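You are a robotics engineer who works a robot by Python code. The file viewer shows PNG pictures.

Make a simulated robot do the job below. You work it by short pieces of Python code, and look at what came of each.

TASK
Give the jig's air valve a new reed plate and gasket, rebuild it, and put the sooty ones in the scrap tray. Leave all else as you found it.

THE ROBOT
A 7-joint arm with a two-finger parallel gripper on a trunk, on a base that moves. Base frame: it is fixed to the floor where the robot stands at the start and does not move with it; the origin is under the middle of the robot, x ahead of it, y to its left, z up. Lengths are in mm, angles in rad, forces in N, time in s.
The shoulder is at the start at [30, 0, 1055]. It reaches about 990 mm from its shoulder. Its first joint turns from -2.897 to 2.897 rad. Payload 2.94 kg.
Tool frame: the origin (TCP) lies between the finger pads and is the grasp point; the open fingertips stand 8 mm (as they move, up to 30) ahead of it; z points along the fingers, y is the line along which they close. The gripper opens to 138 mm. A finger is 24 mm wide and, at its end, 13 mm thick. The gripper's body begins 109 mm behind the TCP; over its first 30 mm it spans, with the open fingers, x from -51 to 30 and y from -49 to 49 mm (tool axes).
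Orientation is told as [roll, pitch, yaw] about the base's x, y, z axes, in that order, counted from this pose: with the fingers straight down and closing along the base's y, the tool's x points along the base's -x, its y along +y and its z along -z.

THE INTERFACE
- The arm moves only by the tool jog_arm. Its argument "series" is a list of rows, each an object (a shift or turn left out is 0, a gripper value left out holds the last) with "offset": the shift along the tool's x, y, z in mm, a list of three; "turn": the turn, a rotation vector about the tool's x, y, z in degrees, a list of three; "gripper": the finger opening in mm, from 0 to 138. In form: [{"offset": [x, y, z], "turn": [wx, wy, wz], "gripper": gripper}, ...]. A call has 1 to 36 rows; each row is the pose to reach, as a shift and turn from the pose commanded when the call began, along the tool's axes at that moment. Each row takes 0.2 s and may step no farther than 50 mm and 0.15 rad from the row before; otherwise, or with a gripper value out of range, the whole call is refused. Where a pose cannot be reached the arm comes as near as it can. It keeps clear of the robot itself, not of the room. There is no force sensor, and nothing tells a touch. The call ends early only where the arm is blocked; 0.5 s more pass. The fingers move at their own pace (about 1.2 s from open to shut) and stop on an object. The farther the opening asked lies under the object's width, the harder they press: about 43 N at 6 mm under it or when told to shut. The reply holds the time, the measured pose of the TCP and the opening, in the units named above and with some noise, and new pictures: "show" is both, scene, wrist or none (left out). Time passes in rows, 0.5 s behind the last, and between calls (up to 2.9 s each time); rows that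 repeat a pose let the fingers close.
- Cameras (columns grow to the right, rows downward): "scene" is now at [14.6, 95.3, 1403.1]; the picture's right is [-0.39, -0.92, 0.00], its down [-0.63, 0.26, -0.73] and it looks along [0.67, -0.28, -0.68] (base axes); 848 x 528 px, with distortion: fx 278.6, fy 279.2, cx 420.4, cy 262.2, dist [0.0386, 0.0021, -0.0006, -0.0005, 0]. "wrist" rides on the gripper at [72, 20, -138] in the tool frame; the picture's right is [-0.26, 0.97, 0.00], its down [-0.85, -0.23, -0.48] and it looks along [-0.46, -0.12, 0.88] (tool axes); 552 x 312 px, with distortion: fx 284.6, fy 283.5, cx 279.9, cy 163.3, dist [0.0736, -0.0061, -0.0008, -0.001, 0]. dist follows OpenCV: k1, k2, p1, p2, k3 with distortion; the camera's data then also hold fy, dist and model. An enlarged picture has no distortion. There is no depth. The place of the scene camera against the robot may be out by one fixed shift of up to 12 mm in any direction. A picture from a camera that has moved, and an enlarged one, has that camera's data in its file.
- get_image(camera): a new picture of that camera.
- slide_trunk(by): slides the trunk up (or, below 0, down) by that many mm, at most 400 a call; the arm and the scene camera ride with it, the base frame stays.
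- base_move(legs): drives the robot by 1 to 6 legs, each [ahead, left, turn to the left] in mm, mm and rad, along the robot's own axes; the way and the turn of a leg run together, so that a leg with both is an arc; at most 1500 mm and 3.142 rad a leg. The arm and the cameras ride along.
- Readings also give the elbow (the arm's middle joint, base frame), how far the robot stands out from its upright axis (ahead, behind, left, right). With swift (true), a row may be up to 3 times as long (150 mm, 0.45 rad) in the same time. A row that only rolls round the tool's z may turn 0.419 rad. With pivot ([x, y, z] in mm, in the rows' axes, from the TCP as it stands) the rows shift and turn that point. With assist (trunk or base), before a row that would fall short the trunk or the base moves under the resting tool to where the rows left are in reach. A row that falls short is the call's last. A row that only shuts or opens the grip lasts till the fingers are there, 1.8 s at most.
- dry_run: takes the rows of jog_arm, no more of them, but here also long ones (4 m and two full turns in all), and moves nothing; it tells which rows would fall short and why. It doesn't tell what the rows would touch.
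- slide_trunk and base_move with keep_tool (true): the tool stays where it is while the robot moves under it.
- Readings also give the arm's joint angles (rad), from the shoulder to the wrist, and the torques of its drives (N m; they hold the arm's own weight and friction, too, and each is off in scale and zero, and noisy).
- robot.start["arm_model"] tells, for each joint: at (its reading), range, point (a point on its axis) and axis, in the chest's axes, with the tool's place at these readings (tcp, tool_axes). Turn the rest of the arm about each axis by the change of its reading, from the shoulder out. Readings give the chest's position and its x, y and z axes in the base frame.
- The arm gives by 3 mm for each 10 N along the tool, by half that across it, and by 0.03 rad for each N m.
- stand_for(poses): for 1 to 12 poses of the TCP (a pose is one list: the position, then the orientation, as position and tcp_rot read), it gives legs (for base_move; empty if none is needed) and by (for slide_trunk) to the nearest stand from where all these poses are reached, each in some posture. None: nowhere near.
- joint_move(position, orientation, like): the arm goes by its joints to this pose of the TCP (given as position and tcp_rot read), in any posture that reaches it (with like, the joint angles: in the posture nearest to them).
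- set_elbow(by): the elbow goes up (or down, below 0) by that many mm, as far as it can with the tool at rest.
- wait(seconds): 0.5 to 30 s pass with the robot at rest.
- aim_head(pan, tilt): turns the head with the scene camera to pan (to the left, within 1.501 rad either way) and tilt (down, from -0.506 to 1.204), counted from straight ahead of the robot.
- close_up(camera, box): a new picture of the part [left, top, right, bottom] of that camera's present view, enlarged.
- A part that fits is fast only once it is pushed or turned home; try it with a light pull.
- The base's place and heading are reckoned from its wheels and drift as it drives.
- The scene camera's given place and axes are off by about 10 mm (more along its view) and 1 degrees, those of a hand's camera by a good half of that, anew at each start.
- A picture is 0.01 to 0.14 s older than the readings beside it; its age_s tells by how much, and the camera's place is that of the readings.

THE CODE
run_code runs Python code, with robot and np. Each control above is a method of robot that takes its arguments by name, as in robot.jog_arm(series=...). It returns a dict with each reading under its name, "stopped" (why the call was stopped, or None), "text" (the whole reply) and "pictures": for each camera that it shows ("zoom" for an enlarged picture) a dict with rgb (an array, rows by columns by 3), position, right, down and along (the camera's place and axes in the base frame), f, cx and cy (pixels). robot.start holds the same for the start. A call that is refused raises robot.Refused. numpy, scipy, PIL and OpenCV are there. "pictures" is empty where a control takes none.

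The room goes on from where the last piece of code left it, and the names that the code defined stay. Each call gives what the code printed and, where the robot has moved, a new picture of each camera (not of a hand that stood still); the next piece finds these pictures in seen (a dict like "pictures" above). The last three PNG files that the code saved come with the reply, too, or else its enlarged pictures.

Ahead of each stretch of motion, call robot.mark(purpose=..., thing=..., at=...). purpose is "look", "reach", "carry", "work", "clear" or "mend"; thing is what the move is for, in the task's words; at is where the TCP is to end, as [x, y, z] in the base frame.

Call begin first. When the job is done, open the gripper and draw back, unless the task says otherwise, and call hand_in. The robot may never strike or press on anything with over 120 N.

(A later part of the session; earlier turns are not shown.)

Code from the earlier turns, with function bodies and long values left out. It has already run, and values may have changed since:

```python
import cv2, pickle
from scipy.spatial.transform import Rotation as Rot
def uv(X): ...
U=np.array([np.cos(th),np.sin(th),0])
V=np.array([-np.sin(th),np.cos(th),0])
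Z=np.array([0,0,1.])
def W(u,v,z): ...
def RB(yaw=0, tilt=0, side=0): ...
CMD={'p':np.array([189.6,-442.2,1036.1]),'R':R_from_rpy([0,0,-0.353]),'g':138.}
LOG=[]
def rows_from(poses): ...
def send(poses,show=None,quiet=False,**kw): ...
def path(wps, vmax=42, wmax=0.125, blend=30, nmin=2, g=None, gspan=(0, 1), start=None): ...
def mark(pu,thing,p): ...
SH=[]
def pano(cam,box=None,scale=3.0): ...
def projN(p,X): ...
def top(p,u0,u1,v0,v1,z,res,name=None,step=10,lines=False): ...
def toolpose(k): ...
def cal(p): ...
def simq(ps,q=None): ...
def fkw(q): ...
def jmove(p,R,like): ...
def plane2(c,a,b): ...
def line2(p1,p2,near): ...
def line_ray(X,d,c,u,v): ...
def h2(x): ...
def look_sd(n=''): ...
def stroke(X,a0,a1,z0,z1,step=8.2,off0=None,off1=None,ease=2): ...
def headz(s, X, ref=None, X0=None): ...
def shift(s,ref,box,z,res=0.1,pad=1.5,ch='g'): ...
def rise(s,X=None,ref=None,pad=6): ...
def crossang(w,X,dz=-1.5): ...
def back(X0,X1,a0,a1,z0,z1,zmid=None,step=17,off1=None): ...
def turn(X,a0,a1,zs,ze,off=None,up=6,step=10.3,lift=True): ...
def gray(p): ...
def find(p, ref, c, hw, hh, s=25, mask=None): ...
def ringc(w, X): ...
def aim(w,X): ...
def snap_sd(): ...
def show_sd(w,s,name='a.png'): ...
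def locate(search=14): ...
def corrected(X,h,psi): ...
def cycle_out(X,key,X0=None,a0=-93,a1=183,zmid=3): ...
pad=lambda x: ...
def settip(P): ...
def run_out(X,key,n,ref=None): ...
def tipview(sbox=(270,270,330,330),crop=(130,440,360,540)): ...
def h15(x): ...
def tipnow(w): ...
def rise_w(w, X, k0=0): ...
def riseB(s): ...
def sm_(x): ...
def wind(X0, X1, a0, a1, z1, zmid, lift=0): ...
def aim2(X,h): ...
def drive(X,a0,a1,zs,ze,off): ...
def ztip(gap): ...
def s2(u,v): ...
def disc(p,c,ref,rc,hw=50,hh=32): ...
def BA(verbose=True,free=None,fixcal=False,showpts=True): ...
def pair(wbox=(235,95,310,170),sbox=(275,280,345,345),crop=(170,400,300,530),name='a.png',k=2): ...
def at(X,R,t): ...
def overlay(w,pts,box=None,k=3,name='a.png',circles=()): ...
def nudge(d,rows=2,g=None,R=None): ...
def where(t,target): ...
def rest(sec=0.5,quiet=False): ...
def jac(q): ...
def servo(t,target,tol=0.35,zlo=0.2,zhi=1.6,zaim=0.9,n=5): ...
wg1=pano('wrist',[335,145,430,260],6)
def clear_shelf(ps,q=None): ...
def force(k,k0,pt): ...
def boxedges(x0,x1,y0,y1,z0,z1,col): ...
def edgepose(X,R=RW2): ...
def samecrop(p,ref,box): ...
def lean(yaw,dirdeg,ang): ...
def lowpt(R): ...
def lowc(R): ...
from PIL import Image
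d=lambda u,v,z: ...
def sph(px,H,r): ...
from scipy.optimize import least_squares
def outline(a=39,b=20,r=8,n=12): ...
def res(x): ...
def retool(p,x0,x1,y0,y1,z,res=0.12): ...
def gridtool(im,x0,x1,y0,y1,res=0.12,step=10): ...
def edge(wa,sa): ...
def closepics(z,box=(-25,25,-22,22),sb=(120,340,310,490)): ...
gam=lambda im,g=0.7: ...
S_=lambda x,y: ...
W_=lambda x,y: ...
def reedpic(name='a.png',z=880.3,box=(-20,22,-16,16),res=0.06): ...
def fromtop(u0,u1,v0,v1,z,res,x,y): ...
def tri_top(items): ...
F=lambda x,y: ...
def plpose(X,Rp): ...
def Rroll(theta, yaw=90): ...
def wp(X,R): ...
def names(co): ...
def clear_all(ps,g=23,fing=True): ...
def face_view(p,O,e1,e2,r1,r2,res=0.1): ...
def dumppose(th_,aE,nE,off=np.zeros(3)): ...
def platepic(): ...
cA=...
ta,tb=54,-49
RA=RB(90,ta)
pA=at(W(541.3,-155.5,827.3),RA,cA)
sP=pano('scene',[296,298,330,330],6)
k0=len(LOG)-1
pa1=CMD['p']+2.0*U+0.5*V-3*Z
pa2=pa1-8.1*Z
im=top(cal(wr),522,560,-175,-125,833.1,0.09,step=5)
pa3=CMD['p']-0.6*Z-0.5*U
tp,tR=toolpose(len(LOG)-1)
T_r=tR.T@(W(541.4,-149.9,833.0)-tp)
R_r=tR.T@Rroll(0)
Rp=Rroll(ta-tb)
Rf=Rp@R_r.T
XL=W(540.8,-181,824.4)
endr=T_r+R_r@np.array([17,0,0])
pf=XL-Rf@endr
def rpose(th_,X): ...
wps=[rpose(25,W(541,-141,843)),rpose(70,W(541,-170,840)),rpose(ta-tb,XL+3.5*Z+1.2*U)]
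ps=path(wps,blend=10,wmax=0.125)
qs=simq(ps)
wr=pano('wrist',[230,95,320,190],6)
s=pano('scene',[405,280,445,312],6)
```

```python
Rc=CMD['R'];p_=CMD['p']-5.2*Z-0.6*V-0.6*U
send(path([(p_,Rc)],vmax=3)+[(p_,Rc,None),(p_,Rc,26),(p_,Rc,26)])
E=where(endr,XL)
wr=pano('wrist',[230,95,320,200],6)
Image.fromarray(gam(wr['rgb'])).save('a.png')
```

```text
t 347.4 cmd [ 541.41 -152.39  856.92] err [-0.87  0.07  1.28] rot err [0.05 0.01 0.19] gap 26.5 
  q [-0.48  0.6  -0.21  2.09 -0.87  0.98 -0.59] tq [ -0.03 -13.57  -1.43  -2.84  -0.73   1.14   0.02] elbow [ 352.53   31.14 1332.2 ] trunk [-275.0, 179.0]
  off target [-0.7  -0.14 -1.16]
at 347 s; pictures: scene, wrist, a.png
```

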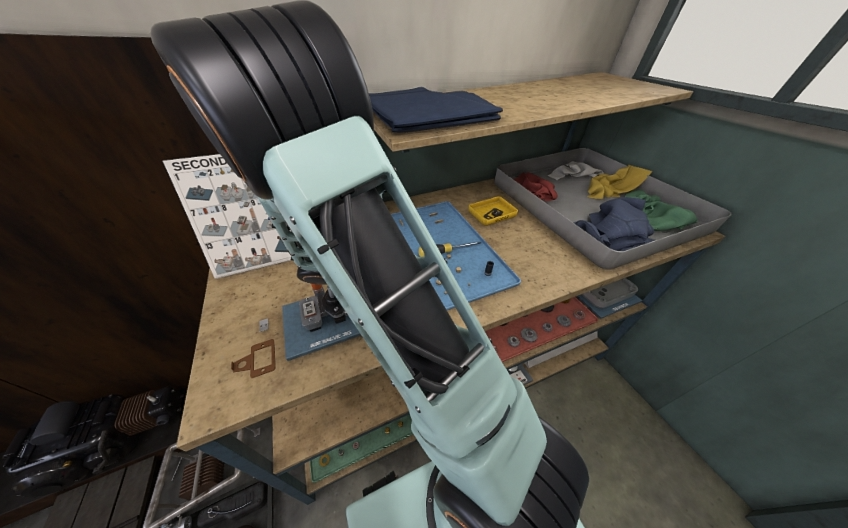

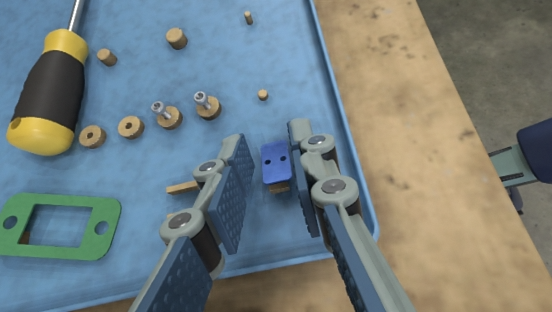

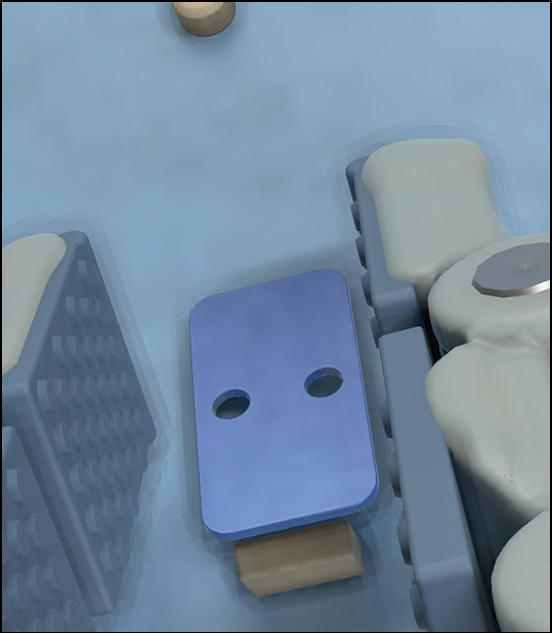

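```python
cwr=cal(wr);OLr=outline(17,9,3.5)
opts=np.array([(215,295),(315,270),(190,325),(196,420),(202,515),(346,290),(361,385),(377,478),(230,532),(355,505)])
def reedpose(x):
    R=Rot.from_rotvec(Z*x[2]).as_matrix()@Rroll(-np.degrees(x[3]))
    c=W(x[0],x[1],823.8+x[4])+17*R[:,0]+1.2*R[:,2];return c,R
def rres(x):
    c,R=reedpose(x);pw=projN(cwr,c+OLr@R.T)
    r=[np.min(np.linalg.norm(pw-q,axis=1)) for q in opts]
    h=projN(cwr,np.array([c-5*R[:,1],c+5*R[:,1]]))-np.array([(231,404),(324,382)])
    foot=c-17*R[:,0]-1.2*R[:,2]
    return np.r_[r,h.ravel(),x[4]*6,((W(540.8,-161,831.8)-foot)@R[:,2])*6]
r=least_squares(rres,[540.8,-181,0,0.38,0],diff_step=None,x_scale=[1,1,.03,.03,1]);x=r.x;cR_,RR_=reedpose(x)
print(r.cost,x[:2],np.degrees(x[2:4]),x[4],uv(cR_),np.round(r.fun,1))
overlay(wr,list((cR_+OLr@RR_.T)[::12]),k=1,name='a.png')
```

```text
8.03183804907695 [ 539.84 -181.42] [ 0.39 21.58] -0.0875333464997945 [ 539.73 -166.05  831.08] [ 0.3  0.3  1.7  1.2  0.6  1.7  2.2  0.6  1.3  1.1  0.2  0.5 -0.1  0.2 -0.5  0.1]
at 347 s; pictures: a.png
```

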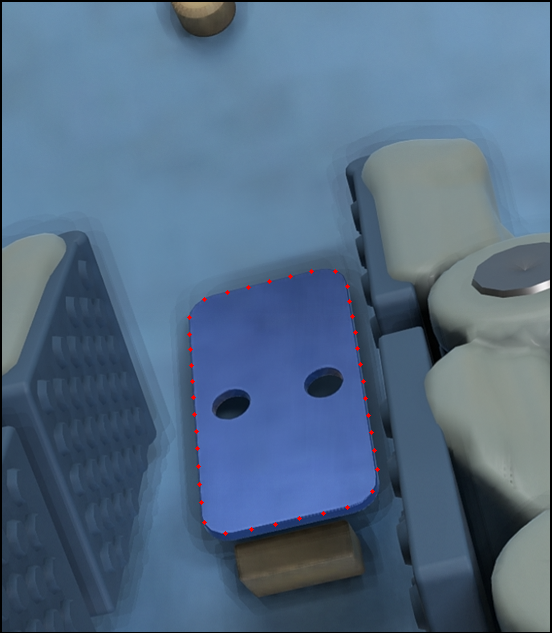

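```python
RB2=RB(90,21.6);tipm=np.array([0,0,28.9])
XB=cR_+6*RR_[:,0]-3.8*RR_[:,2]+0.6*U;pB=at(XB,RB2,tipm)
wps=[(at(W(540.5,-165,850),RB(90,-32),tipm),RB(90,-32)),(at(W(540.5,-163,846),RB(90,0),tipm),RB(90,0)),(pB+9*RR_[:,2],RB2)]
ps=path(wps,blend=8,wmax=0.13,g=29);print(len(ps),min(clear_all(ps,29)))
mark('reach','reed',pB)
send(ps)
E=where(tipm,XB);print('along normal',(E-XB)@RR_[:,2],'along reed',(E-XB)@RR_[:,0])
wr=pano('wrist',[230,85,320,190],6)
overlay(wr,list((cR_+OLr@RR_.T)[::12]),k=1,name='a.png')
```

```text
12 (15.2, 2, 'box', 0)
t 350.1 cmd [ 540.31 -173.03  865.  ] err [-0.41 -0.42  1.5 ] rot err [-0.02 -0.22  0.07] gap 29.3 
  q [ 0.61  0.46  0.17  1.97  0.34  0.91 -2.26] tq [ -0.11 -13.53   1.57  -4.27   0.41   0.46  -0.01] elbow [ 304.03 -175.3  1365.1 ] trunk [-275.0, 179.0]
  off target [-1.08 -3.58  9.41]
along normal 10.066069199301921 along reed 0.1399361219978694
at 350 s; pictures: scene, wrist, a.png
```

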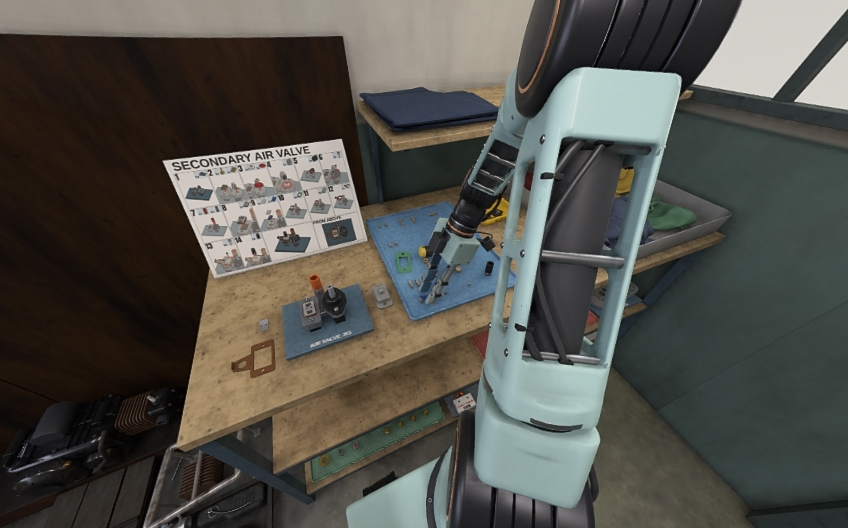

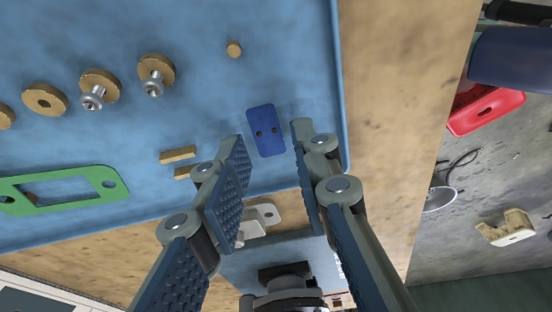

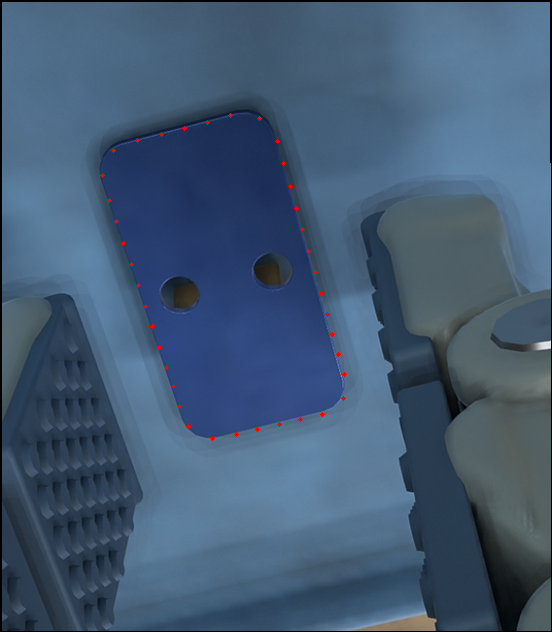

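```python
k0=len(LOG)-1
p_=CMD['p']-9.8*RR_[:,2]+0.7*U
send(path([(p_,RB2)],vmax=4)+[(p_,RB2,None),(p_,RB2,14.5)])
print(force(len(LOG)-1,k0,tipm))
E=where(tipm,XB);tp,tR=toolpose(len(LOG)-1);print(tR.T@(cR_-tp),np.round(tR.T@RR_,3))
wr=pano('wrist',[230,85,320,190],6)
zr=(tR.T@(cR_-tp))[2]
Image.fromarray(gridtool(gam(retool(wr,-15,27,-15,15,zr,0.06)),-15,27,-15,15,0.06,5)).save('a.png')
```

```text
t 351.8 cmd [ 540.98 -169.42  855.88] err [ 0.22 -0.34  1.42] rot err [-0.22 -0.09  0.04] gap 18.0 
  q [ 0.61  0.48  0.17  1.98  0.34  0.88 -2.26] tq [ -0.01 -13.45   1.02  -4.4    0.31   0.42   0.04] elbow [ 305.76 -177.97 1357.1 ] trunk [-275.0, 179.0]
(array([ 0.38,  0.49, -0.02]), array([-0.54, -0.19,  0.24]))
  off target [ 0.38 -0.34  0.53]
[ 5.89  0.93 25.73] [[-1.    0.01  0.  ]
 [ 0.01  1.   -0.01]
 [-0.   -0.01 -1.  ]]
at 352 s; pictures: scene, wrist, a.png
```

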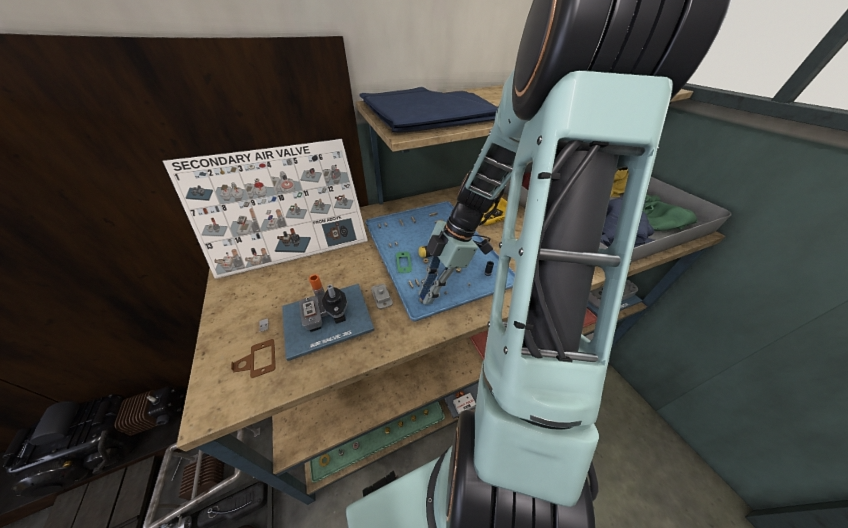

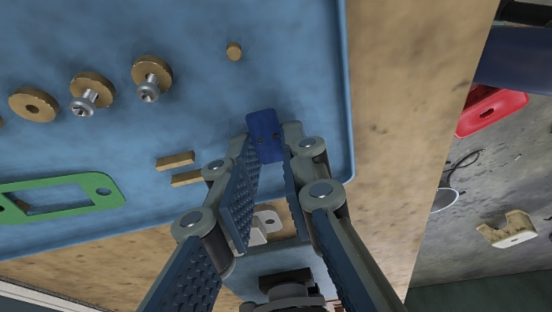

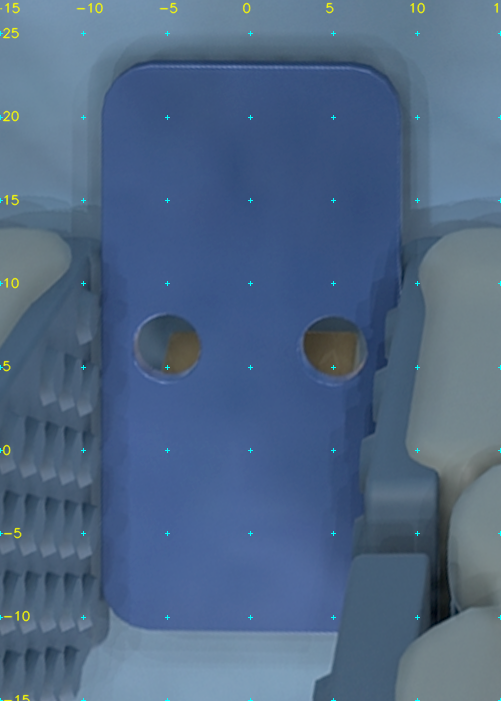

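```python
T_h=np.array([6.1,0.0,25.7])
PIN=W(579.9,106.15,0)
R0_=RB(0)
pH=at(PIN+890.6*Z,R0_,T_h)
wps=[(CMD['p']+45*RR_[:,2],RB(88,18)),(W(560,-40,985),RB(40,6)),(pH+66*Z,R0_),(pH,R0_)]
ps=path(wps,blend=30,wmax=0.13);print(len(ps),min(clear_all(ps,18)),[np.round(uv(p_+R_@T_h)).tolist() for p_,R_,g in ps])
mark('carry','reed',pH-7*Z)
send(ps)
E=where(T_h,PIN+890.6*Z);tp,tR=toolpose(len(LOG)-1);print(np.degrees(Rot.from_matrix(tR@R0_.T).as_rotvec()))
w=pano('wrist',[230,75,320,185],6);s=pano('scene',[296,298,330,330],6)
im=np.vstack([np.hstack([top(cal(p),555,602,90,123,z,0.11,step=5) for p,z in L_]) for L_ in ([(w,879.4),(w,uv(E)[2]),(sP,879.4)],[(s,879.4),(s,uv(E)[2]),(sP,886.6)])])
Image.fromarray(gam(im,0.85)).save('a.png')
```

```text
17 (11.9, 5, 'cap', 0) [[541.0, -170.0, 839.0], [541.0, -177.0, 861.0], [543.0, -166.0, 882.0], [546.0, -144.0, 896.0], [549.0, -123.0, 909.0], [551.0, -102.0, 922.0], [553.0, -81.0, 935.0], [556.0, -60.0, 947.0], [558.0, -37.0, 956.0], [562.0, -12.0, 958.0], [566.0, 15.0, 958.0], [570.0, 42.0, 958.0], [574.0, 69.0, 957.0], [578.0, 95.0, 952.0], [580.0, 106.0, 931.0], [580.0, 106.0, 901.0], [580.0, 106.0, 891.0]]
t 355.6 cmd [586.   106.15 916.3 ] err [-0.25  1.53  1.4 ] rot err [ 0.11 -0.04  0.03] gap 18.0 
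  q [-0.24  0.41  0.18  1.8  -0.08  0.93  0.45] tq [ -0.21 -13.96   0.8   -5.44  -0.1    0.    -0.02] elbow [ 311.71  -24.15 1368.2 ] trunk [-275.0, 179.0]
  off target [-0.83  0.8   2.22]
[ 0.17 -0.03  0.03]
at 356 s; pictures: scene, wrist, a.png
```

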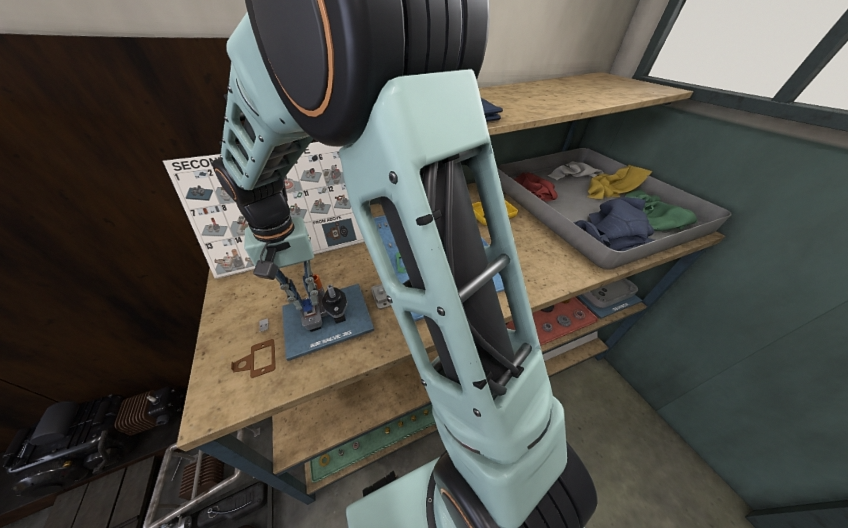

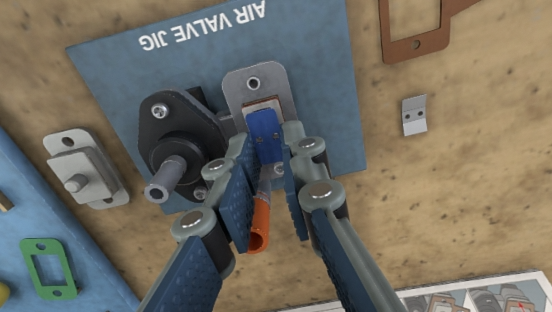

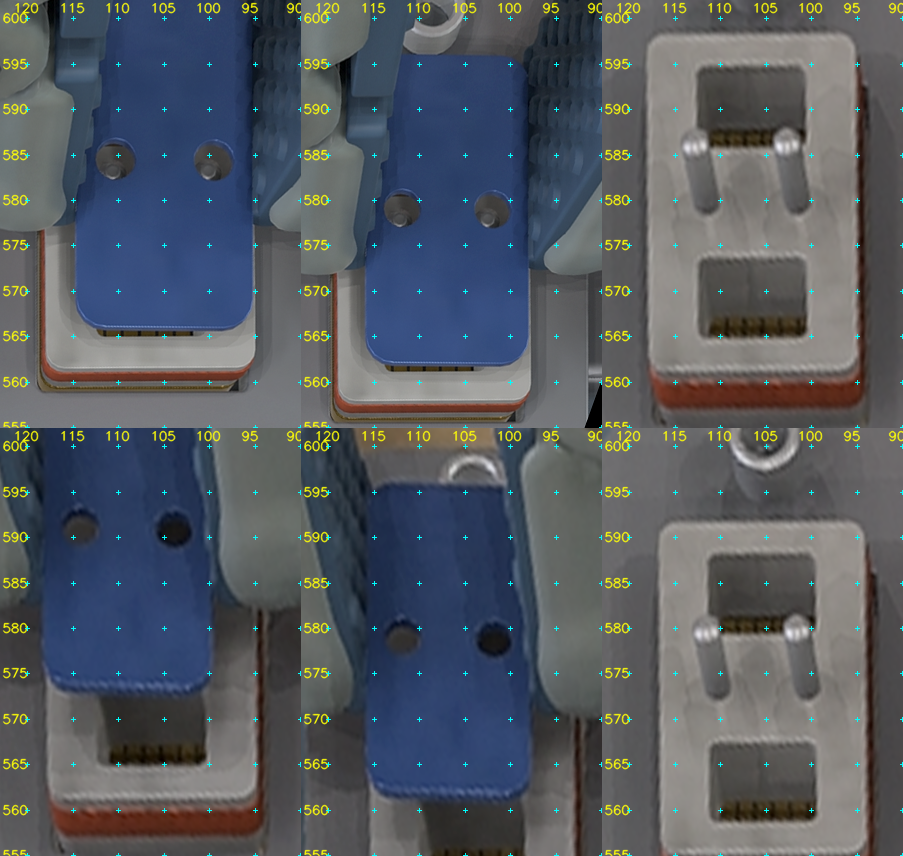

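```python
k0=len(LOG)-1
p_a=CMD['p']+0.6*U-0.3*V-2.2*Z;p_b=p_a-6.6*Z
mark('work','thread the reed on the pins',p_b)
send([(p_a,R0_,None)]+path([(p_b,R0_)],vmax=2,start=(p_a,R0_)))
print(force(len(LOG)-1,k0,T_h))
E=where(T_h,PIN+882.6*Z)
w,s=closepics(25.7,box=(-15,27,-20,20))
```

```text
t 357.5 cmd [586.6  105.85 907.5 ] err [-1.84  1.04  0.2 ] rot err [ 0.11 -0.04  0.15] gap 18.0 
  q [-0.24  0.43  0.17  1.81 -0.09  0.91  0.45] tq [  0.42 -14.13   0.73  -5.97  -0.1    0.15  -0.03] elbow [ 316.86  -19.6  1365.3 ] trunk [-275.0, 179.0]
(array([ 0.28,  0.4 , -1.4 ]), array([-0.13,  0.47,  1.4 ]))
  off target [-0.86  0.33  0.32]
at 357 s; pictures: scene, wrist, a.png
```

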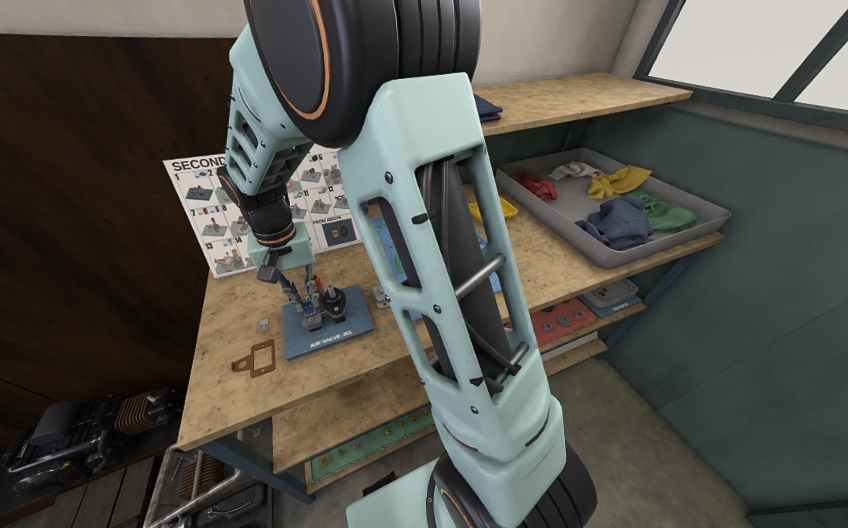

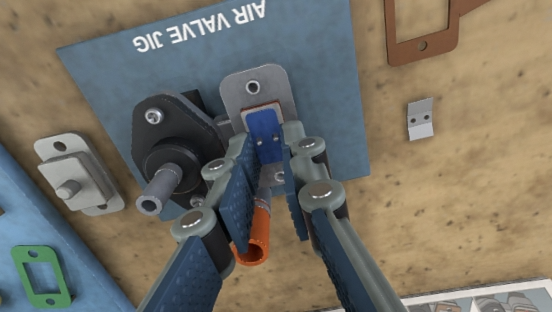

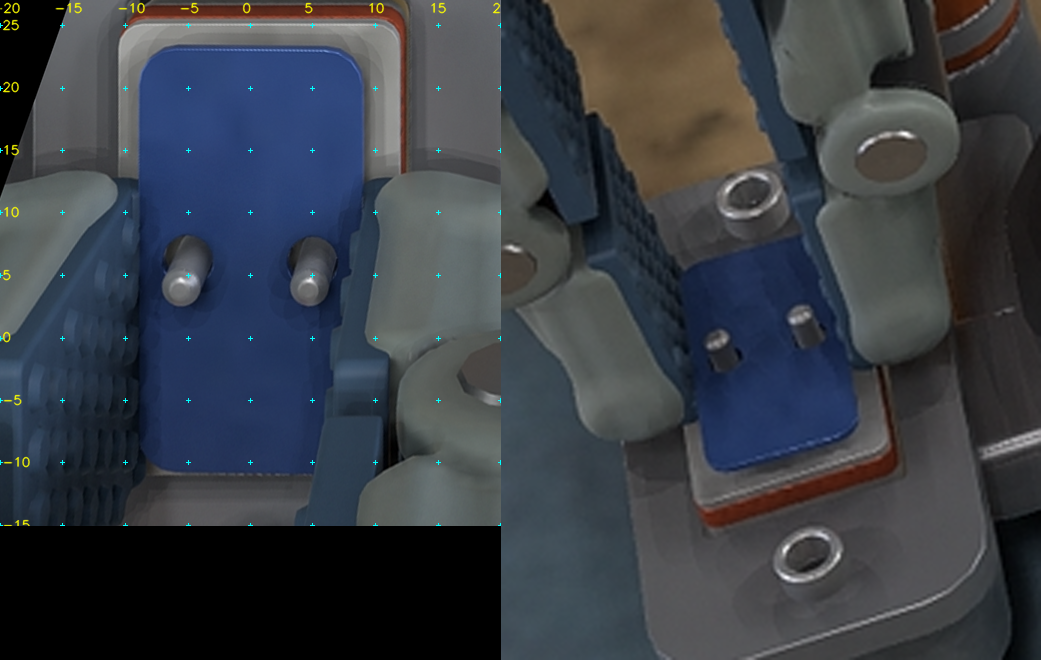

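```python
wst=pano('wrist',[380,90,460,145],6)
top(cal(wst),595,645,200,236,822.7,0.1,'b.png',step=5)
mark('clear','reed',CMD['p']+30*Z)
p_=CMD['p'].copy()
send([(p_+0.3*Z,R0_,26)],quiet=True)
STP=W(619.4,217.3,0)
mark('reach','reed stop',STP+849*Z)
ps=path([(p_+24*Z+3*V,R0_),(W(616,212,915),R0_),(STP+862*Z,R0_)],blend=25,vmax=36)
print([np.round(uv(p[0])).tolist() for p in ps])
send(ps)
E=where(np.zeros(3),STP+862*Z)
w=pano('wrist',[235,85,320,170],6)
s=pano('scene',[296,298,330,330],6)
a_=top(cal(w),598,642,202,233,822.7,0.08,step=5);b_=cv2.resize(gam(s['rgb'][150:335,320:500]),None,fx=3,fy=3,interpolation=cv2.INTER_CUBIC)
Image.fromarray(np.hstack([a_[:551],b_[:551]])).save('a.png')
```

```text
[[587.0, 107.0, 915.0], [588.0, 115.0, 928.0], [597.0, 145.0, 926.0], [605.0, 174.0, 921.0], [613.0, 202.0, 914.0], [617.0, 214.0, 893.0], [619.0, 217.0, 870.0], [619.0, 217.0, 862.0]]
t 360.1 cmd [619.4 217.3 862. ] err [ 0.27 -1.13  1.7 ] rot err [ 0.11 -0.04  0.15] gap 25.9 
  q [-0.42  0.68  0.17  1.52 -0.13  0.94  0.64] tq [  0.39 -17.84   1.16  -5.46  -0.01   0.     0.  ] elbow [ 373.86   35.15 1311.6 ] trunk [-275.0, 179.0]
  off target [-0.41 -0.33  0.95]
at 360 s; pictures: scene, wrist, b.png, a.png
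```

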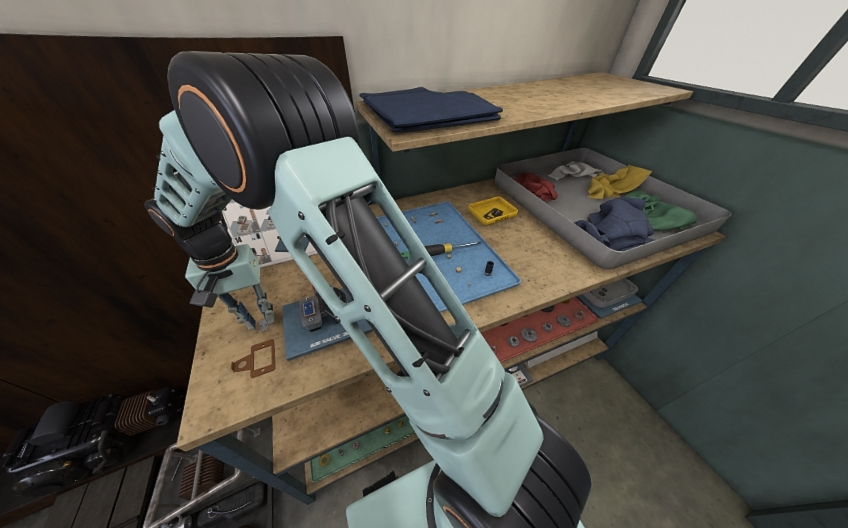

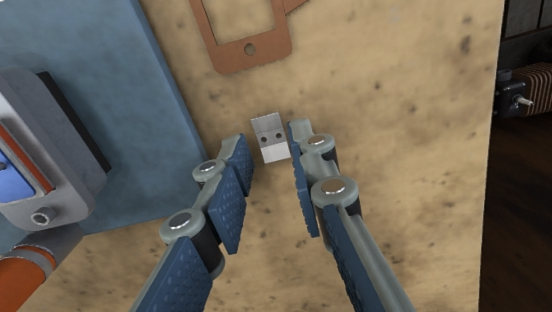

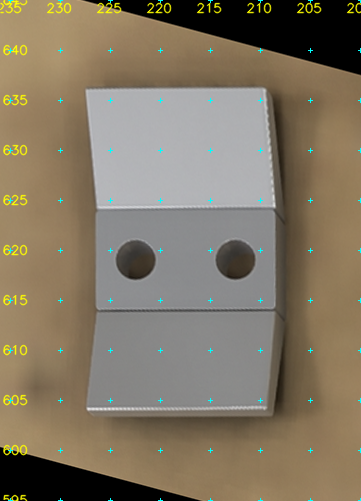

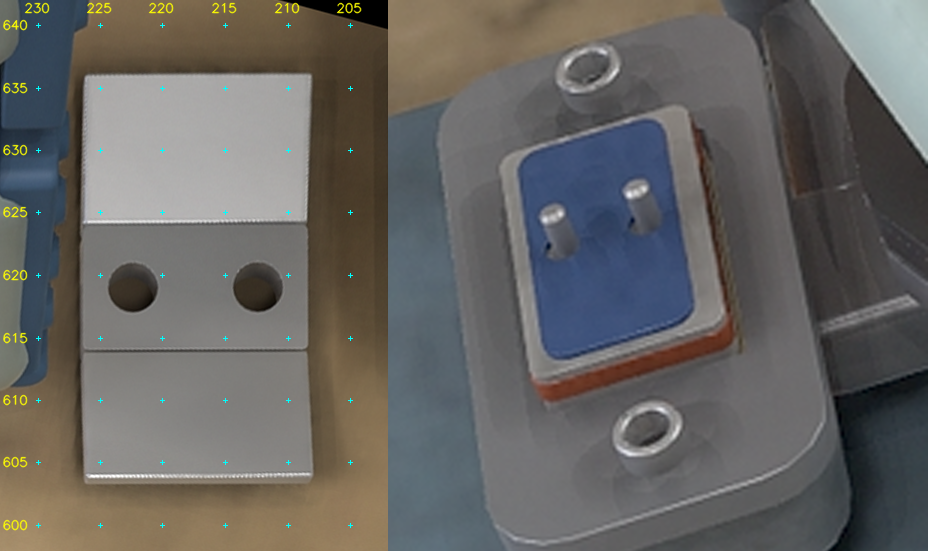

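```python
k0=len(LOG)-1
p_=STP+847.7*Z+0.2*V
send(path([(p_,R0_)],vmax=6)+[(p_,R0_,12)])
print(force(len(LOG)-1,k0,tipm))
E=where(np.zeros(3),p_);zs=uv(E)[2]-822.7;print(uv(E),zs)
w=pano('wrist',[235,95,320,190],6)
Image.fromarray(gridtool(gam(retool(w,-20,20,-15,15,zs,0.06)),-20,20,-15,15,0.06,5)).save('a.png')
```

```text
t 362.2 cmd [619.4 217.5 847.7] err [-1.08  0.3   2.  ] rot err [ 0.11 -0.04  0.15] gap 18.0 
  q [-0.43  0.7   0.17  1.54 -0.14  0.92  0.64] tq [  0.   -17.63   1.19  -5.54  -0.06   0.06   0.04] elbow [ 380.78   41.54 1307.7 ] trunk [-275.0, 179.0]
(array([ 0.12, -0.08,  0.01]), array([-0.14, -0.03, -0.01]))
  off target [-1.4  -0.21  1.41]
[618.   217.29 849.11] 26.410697827545732
at 362 s; pictures: scene, wrist, a.png
```

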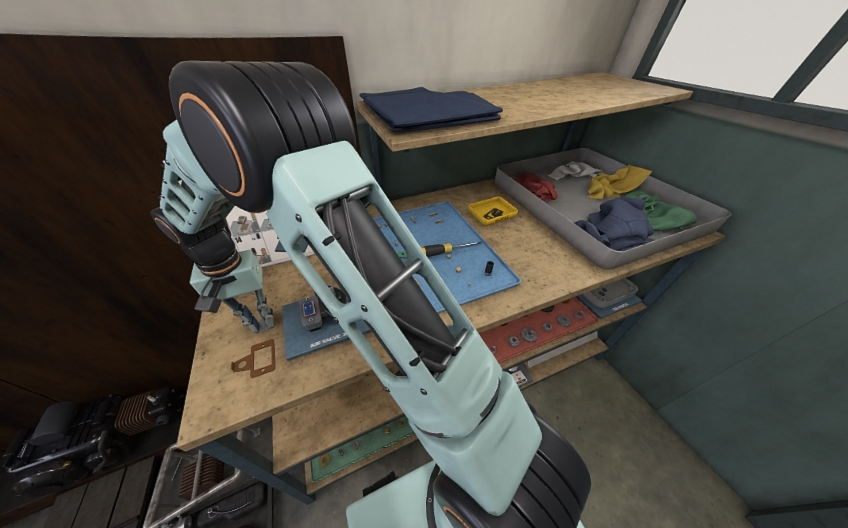

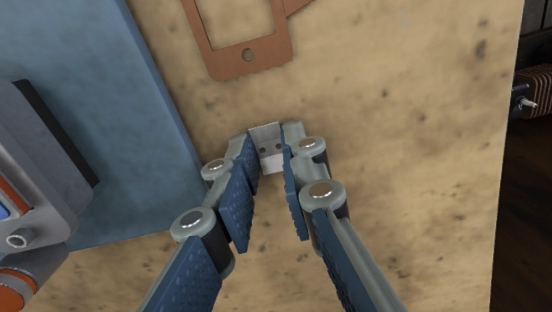

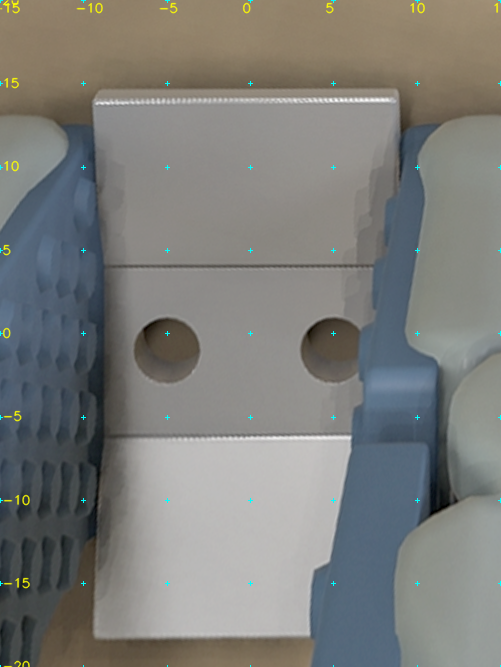

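```python
T_h=np.array([-1.0,0.0,26.4]);PIN=W(579.7,106.4,0)
pH=at(PIN+891.3*Z,R0_,T_h)+0.7*U
ps=path([(W(617,213,925),R0_),(pH+22*Z,R0_),(pH,R0_)],blend=25,vmax=34);print([np.round(uv(p_+R_@T_h)).tolist() for p_,R_,g in ps])
mark('carry','reed stop',pH-8*Z)
send(ps)
E=where(T_h,PIN+891.3*Z)
w=pano('wrist',[230,75,320,185],6);s=pano('scene',[296,298,330,330],6)
im=np.hstack([top(cal(p),555,602,90,123,z,0.11,step=5) for p,z in [(w,879.4),(w,uv(E)[2]),(s,879.4),(s,uv(E)[2])]])
Image.fromarray(gam(im,0.85)).save('a.png')
```

```text
[[620.0, 217.0, 829.0], [619.0, 216.0, 852.0], [618.0, 213.0, 882.0], [613.0, 199.0, 899.0], [603.0, 171.0, 904.0], [593.0, 143.0, 908.0], [583.0, 113.0, 910.0], [580.0, 106.0, 899.0], [580.0, 106.0, 891.0]]
t 364.5 cmd [579.4 106.4 917.7] err [ 0.24 -0.65  0.8 ] rot err [ 0.11 -0.04  0.15] gap 18.0 
  q [-0.25  0.4   0.16  1.82 -0.07  0.93  0.45] tq [ -0.12 -13.74   0.91  -5.72  -0.15  -0.01  -0.01] elbow [ 310.95  -20.92 1376.2 ] trunk [-275.0, 179.0]
  off target [0.16 0.1  0.97]
at 364 s; pictures: scene, wrist, a.png
```

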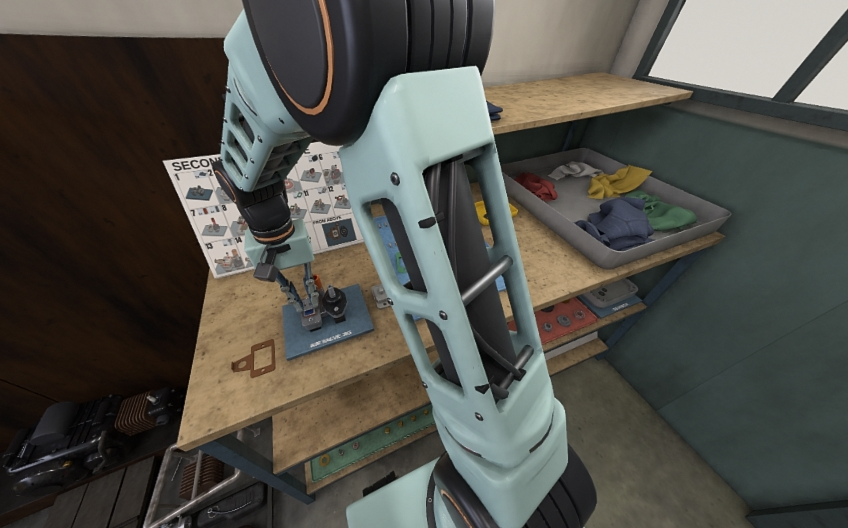

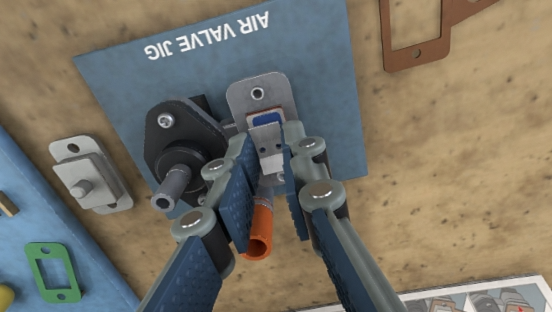

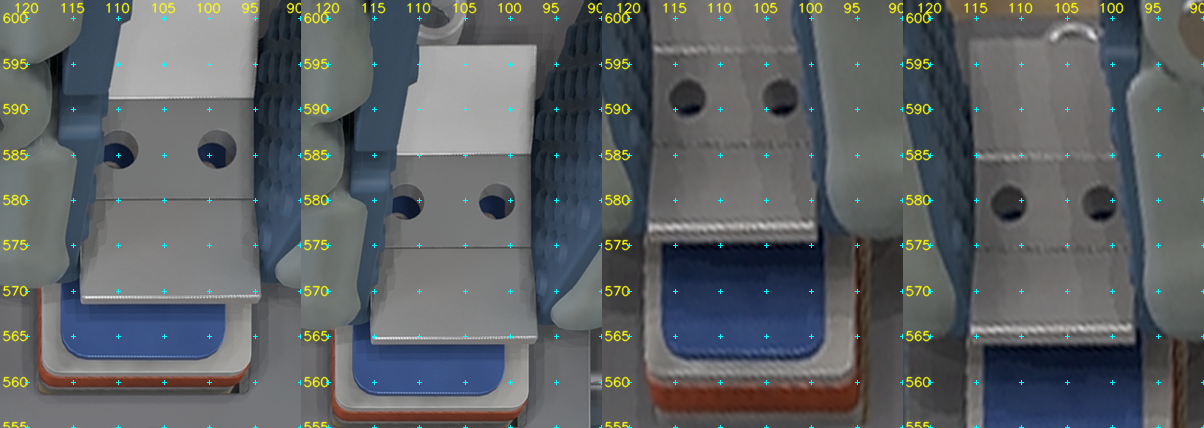

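```python
k0=len(LOG)-1
p_b=CMD['p']+0.3*V-11*Z
mark('work','seat the reed stop on the pins',p_b)
send(path([(CMD['p']+0.3*V-2*Z,R0_),(p_b,R0_)],vmax=2.5,blend=1))
print(force(len(LOG)-1,k0,T_h))
E=where(T_h,PIN+883.5*Z)
w,s=closepics(26.4,box=(-22,24,-20,20))
top(cal(globals()['wr']),520,560,-170,-130,830,0.5) if False else None
```

```text
t 365.9 cmd [579.4 106.7 906.7] err [-0.69  1.27  3.3 ] rot err [ 0.07 -0.15  0.15] gap 18.0 
  q [-0.25  0.41  0.16  1.83 -0.08  0.9   0.45] tq [ -0.57 -11.54   0.49  -4.59  -0.12   0.01   0.07] elbow [ 310.42  -21.22 1369.2 ] trunk [-275.0, 179.0]
(array([-0.03, -0.12,  4.32]), array([-0.02, -0.12, -4.33]))
  off target [ 0.45  0.67 -0.01]
at 366 s; pictures: scene, wrist, a.png
```

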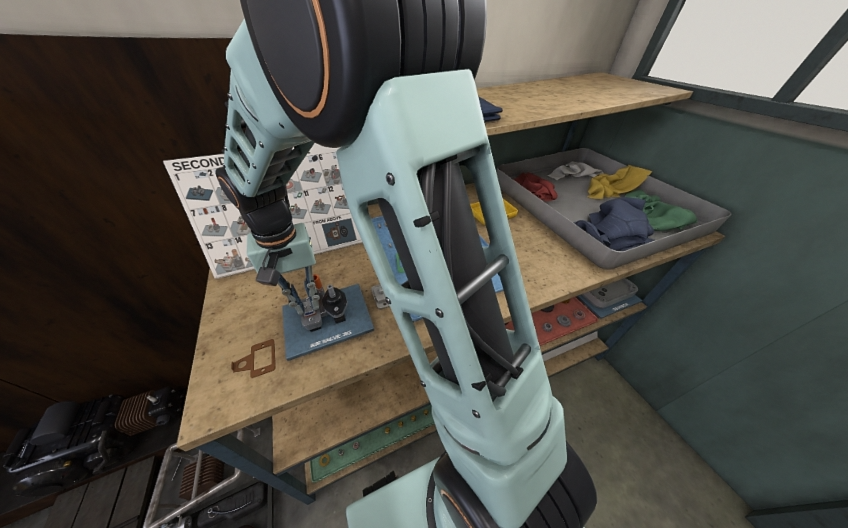

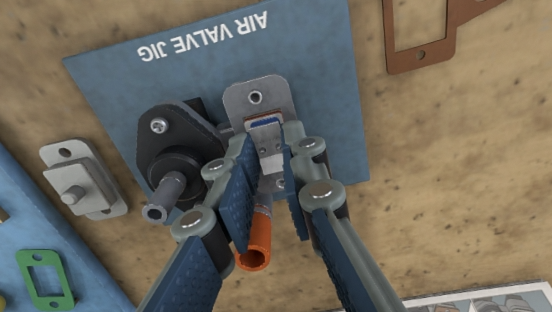

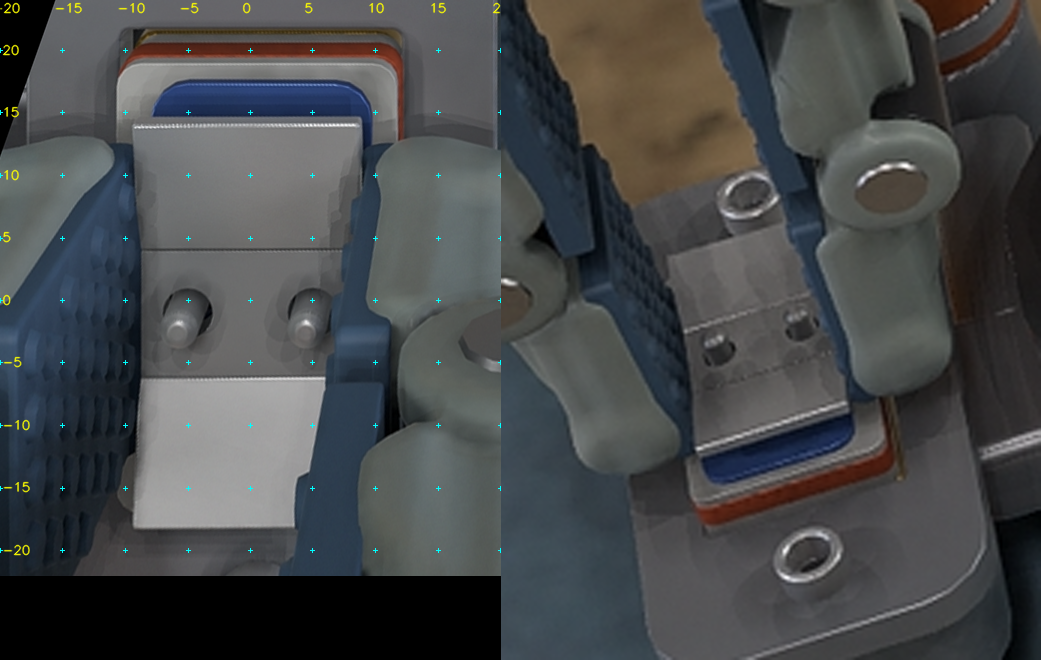

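```python
wd=pano('wrist',[130,80,300,225],3.3)
a_=top(cal(wd),530,650,20,135,882.5,0.16,step=10)
G1,G2=W(660.5,-149.1,826.4),W(717.9,-164.6,833.6);Gc=(G1+G2)/2;ga=(G2-G1)/np.linalg.norm(G2-G1);gb=np.cross(Z,ga);gb/=np.linalg.norm(gb);gn=np.cross(ga,gb)
print(np.linalg.norm(G2-G1),uv(ga),uv(gb),uv(gn))
b_=face_view(cal(wg1),Gc,ga,-gb,(-45,45),(-25,25),0.12)
Hh=max(a_.shape[0],b_.shape[0]);pad_=lambda x:np.pad(x,((0,Hh-x.shape[0]),(0,0),(0,0)))
Image.fromarray(np.hstack([pad_(gam(a_)),pad_(b_)])).save('a.png')
```

```text
59.89031641258874 [ 0.96 -0.26  0.12] [ 0.26  0.97 -0.  ] [-0.12  0.03  0.99]
at 366 s; pictures: a.png
```

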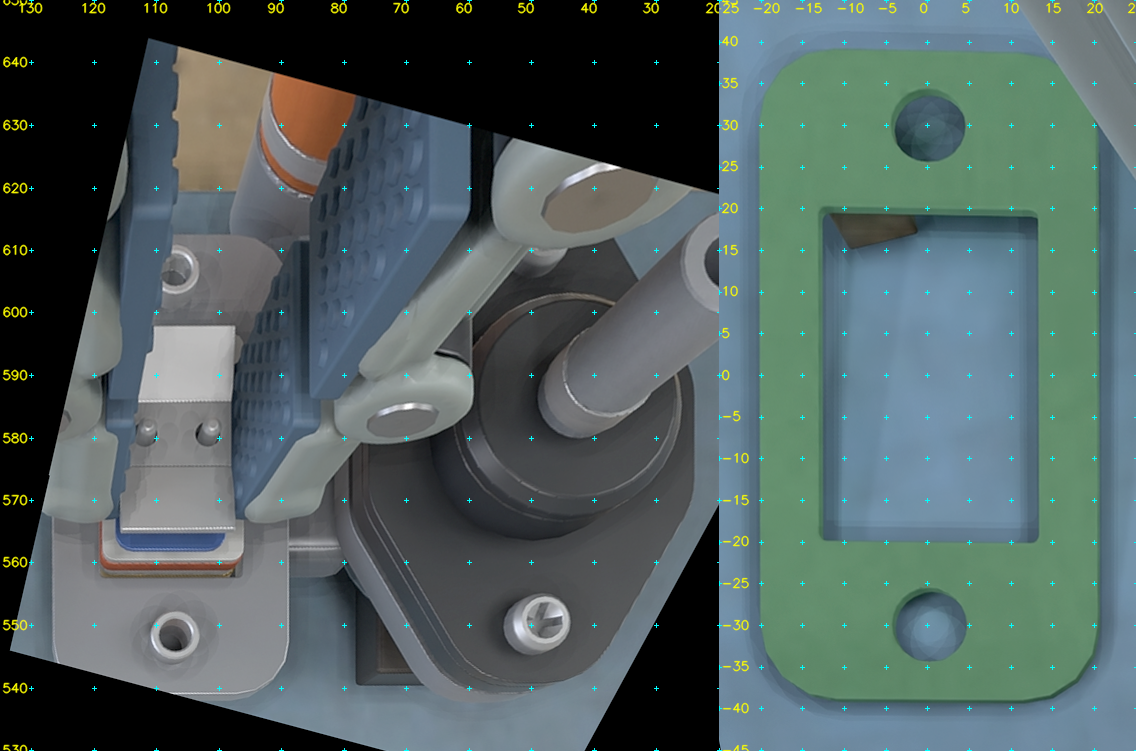

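```python
RGk=np.c_[ga,np.cross(-gn,ga),-gn]      # tool x along the gasket toward its raised end
tip40=np.array([0,0,30.])
XGk=Gc+31.0*ga-4.0*gn;pGk=at(XGk,RGk,tip40)
print(np.degrees(Rot.from_matrix(RGk@RB(164.9,0).T).as_rotvec()))
wps=[(CMD['p']+65*Z,RB(12)),(W(640,-20,975),RB(85,0)),(pGk+60*gn,RB(158,-5)),(pGk+14*gn,RGk)]
ps=path(wps,blend=35,wmax=0.14,g=48,gspan=(0.3,1));m,qs=clear_shelf(ps+[(pGk,RGk,None)])
print(len(ps),m,np.round(qs[-1],2),qs[:,7].max().round(2),min(clear_all(ps,26)[:5]),min(clear_all(ps,48)[5:]),clear_all([(pGk,RGk,0)],48))
print(robot.dry_run(series=rows_from(ps+[(pGk,RGk,None)]))['text'])
Image.fromarray(w['rgb'][::4,::4]).save('a.png')
```

```text
[-3.99 -5.63 -0.01]
23 16.3 [ 0.52  0.73  0.53  1.56 -0.48  0.86 -2.7   0.    0.  ] 0.0 (7.8, 5, 'cap', 0) (3.6, 8, 'box', 2) [(-6.3, 8, 'box', 2)]
every row is in reach
at 366 s; pictures: scene, wrist, a.png
```

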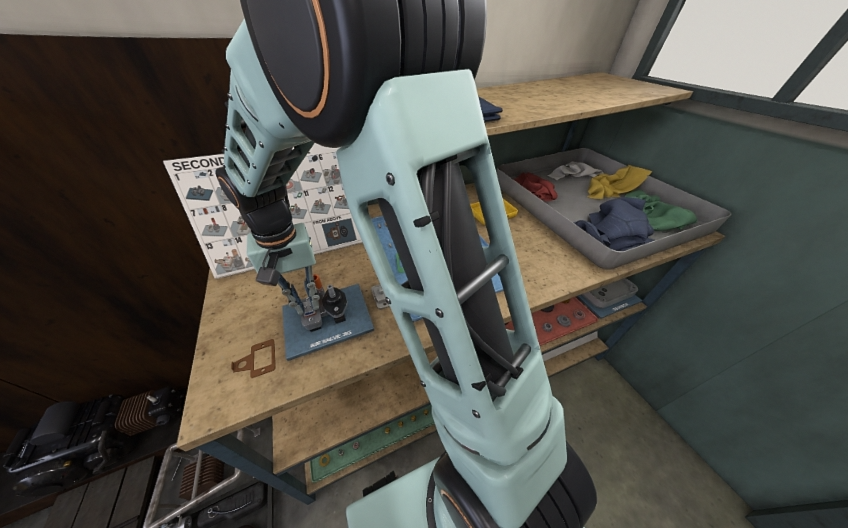

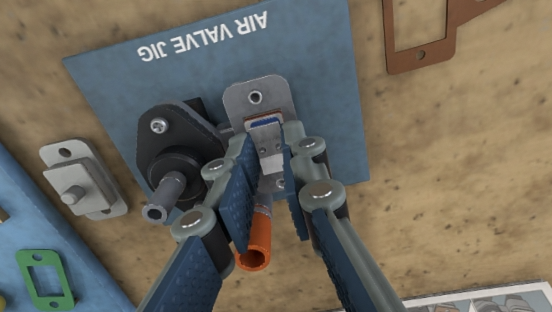

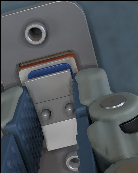

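```python
cands=[]
for p in SH[-90:]:
    if p['cam']!='wrist' or p['f']>700 or p.get('dist') is not None: continue
    c=cal(p);q=projN(c,W(697,-212,842))
    if 30<q[0]<p['rgb'].shape[1]-30 and 30<q[1]<p['rgb'].shape[0]-30: cands.append((p['id'],p['log'],np.round(uv(c['position'])).tolist()))
print(cands)
sel=[SH[cands[i][0]] for i in (0,len(cands)//2,len(cands)-1)]
ims_=[]
for p in sel:
    im=top(cal(p),660,740,-245,-175,842,0.2,step=10)
    for s_,y_,x_ in((1,45,13.5),(1,36,12)):
        P4=[XGk+33*gn-y_*gb+x*ga for x in(-x_,x_)];a0,a1=[uv(X) for X in P4]
        cv2.line(im,(int((-175-a0[1])/0.2),int((740-a0[0])/0.2)),(int((-175-a1[1])/0.2),int((740-a1[0])/0.2)),(255,0,0),1)
    ims_.append(im)
Image.fromarray(np.hstack(ims_)).save('a.png')
```

```text
[(297, 98, [434.0, 129.0, 981.0]), (300, 99, [435.0, 129.0, 971.0]), (304, 101, [512.0, -163.0, 993.0]), (305, 101, [512.0, -163.0, 993.0]), (310, 103, [510.0, -390.0, 957.0]), (313, 104, [511.0, -390.0, 956.0]), (319, 106, [518.0, -158.0, 1018.0]), (329, 109, [633.0, -326.0, 978.0]), (332, 110, [633.0, -328.0, 955.0]), (334, 111, [460.0, 130.0, 1011.0]), (352, 120, [519.0, -98.0, 1001.0]), (355, 121, [517.0, -100.0, 995.0])]
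at 366 s; pictures: a.png
```

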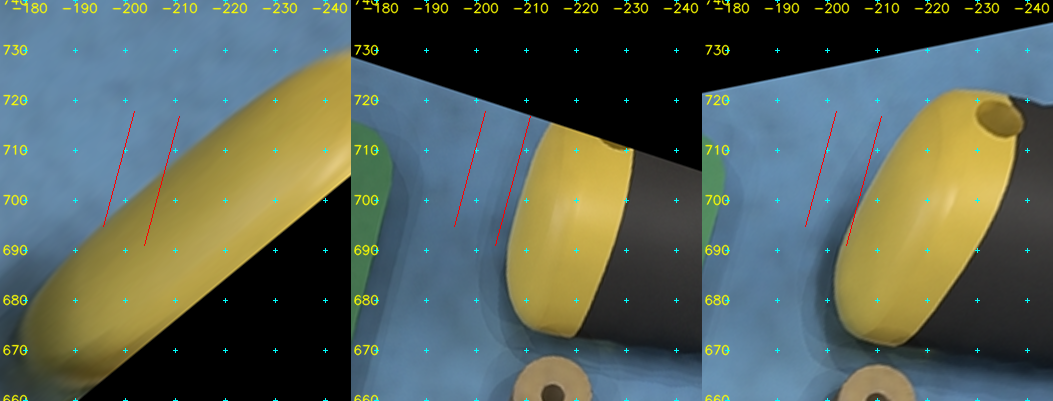

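```python
mark('clear','reed stop',CMD['p']+60*Z)
p_=CMD['p']+3*Z
send([(p_,R0_,None),(p_+0.5*Z,R0_,24)],quiet=True)
wps=[(CMD['p']+65*Z,RB(12)),(W(640,-20,975),RB(85,0)),(pGk+60*gn,RB(158,-5)),(pGk+14*gn,RGk)]
ps=path(wps,blend=35,wmax=0.14,g=46,gspan=(0.3,1))
mark('reach','new gasket',pGk)
send(ps)
E=where(tip40,XGk);print((E-XGk)@ga,(E-XGk)@gb,(E-XGk)@gn)
wg2=pano('wrist',[215,85,335,240],4)
a_=face_view(cal(wg2),Gc,ga,-gb,(-45,45),(-28,28),0.12)
s=pano('scene',[296,298,330,330],6);b_=cv2.resize(gam(s['rgb'][150:335,320:500]),None,fx=3,fy=3,interpolation=cv2.INTER_CUBIC)
Hh=max(a_.shape[0],b_.shape[0]);Image.fromarray(np.hstack([pad_(a_),pad_(b_)])).save('a.png')
```

```text
STOPPED stopped in row 22: the arm was blocked; the commanded pose is now the measured one t: 371.7
position: [612.3, -368.6, 924.6]
tcp_rot: [-0.017, 0.093, 2.37]
finger_gap: 46.1
joint angles: [0.48, 0.625, 0.538, 1.534, -0.387, 0.995, -2.562]
joint torques: [1.1, -9.17, 1.04, -7.75, -0.4, -0.81, 0.07]
elbow: [280.5, -279.5, 1327.9]
joints allow a turn about the tool's z of: [6.283, -0.873]
trunk travel left (down, up): [-275.0, 179.0]
robot x, y, heading: [82.0, -107.7, -0.353]
stands out: [655.0, 283.0, 283.0, 283.0]
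chest position: [79.0, -102.7, 1056.4]
chest axes: [[0.9387, -0.3447, 0.0055], [0.3447, 0.9387, -0.0009], [-0.0048, 0.0027, 1.0]]
head pan, tilt: [-0.396, 0.752]
stopped in row 22: the arm was blocked; the commanded pose is now the measured one
t 371.7 cmd [ 714.27 -163.62  873.44] err [-12.35  29.12  51.16] rot err [ 1.75  0.59 -8.79] gap 46.1 
  q [ 0.48  0.62  0.54  1.53 -0.39  0.99 -2.56] tq [ 1.1  -9.17  1.04 -7.75 -0.4  -0.81  0.07] elbow [ 359.76 -165.45 1327.9 ] trunk [-275.0, 179.0]
  off target [-14.32  29.4   64.46]
-13.58739701864373 24.646386799830292 66.57363378714737
at 372 s; pictures: scene, wrist, a.png
```

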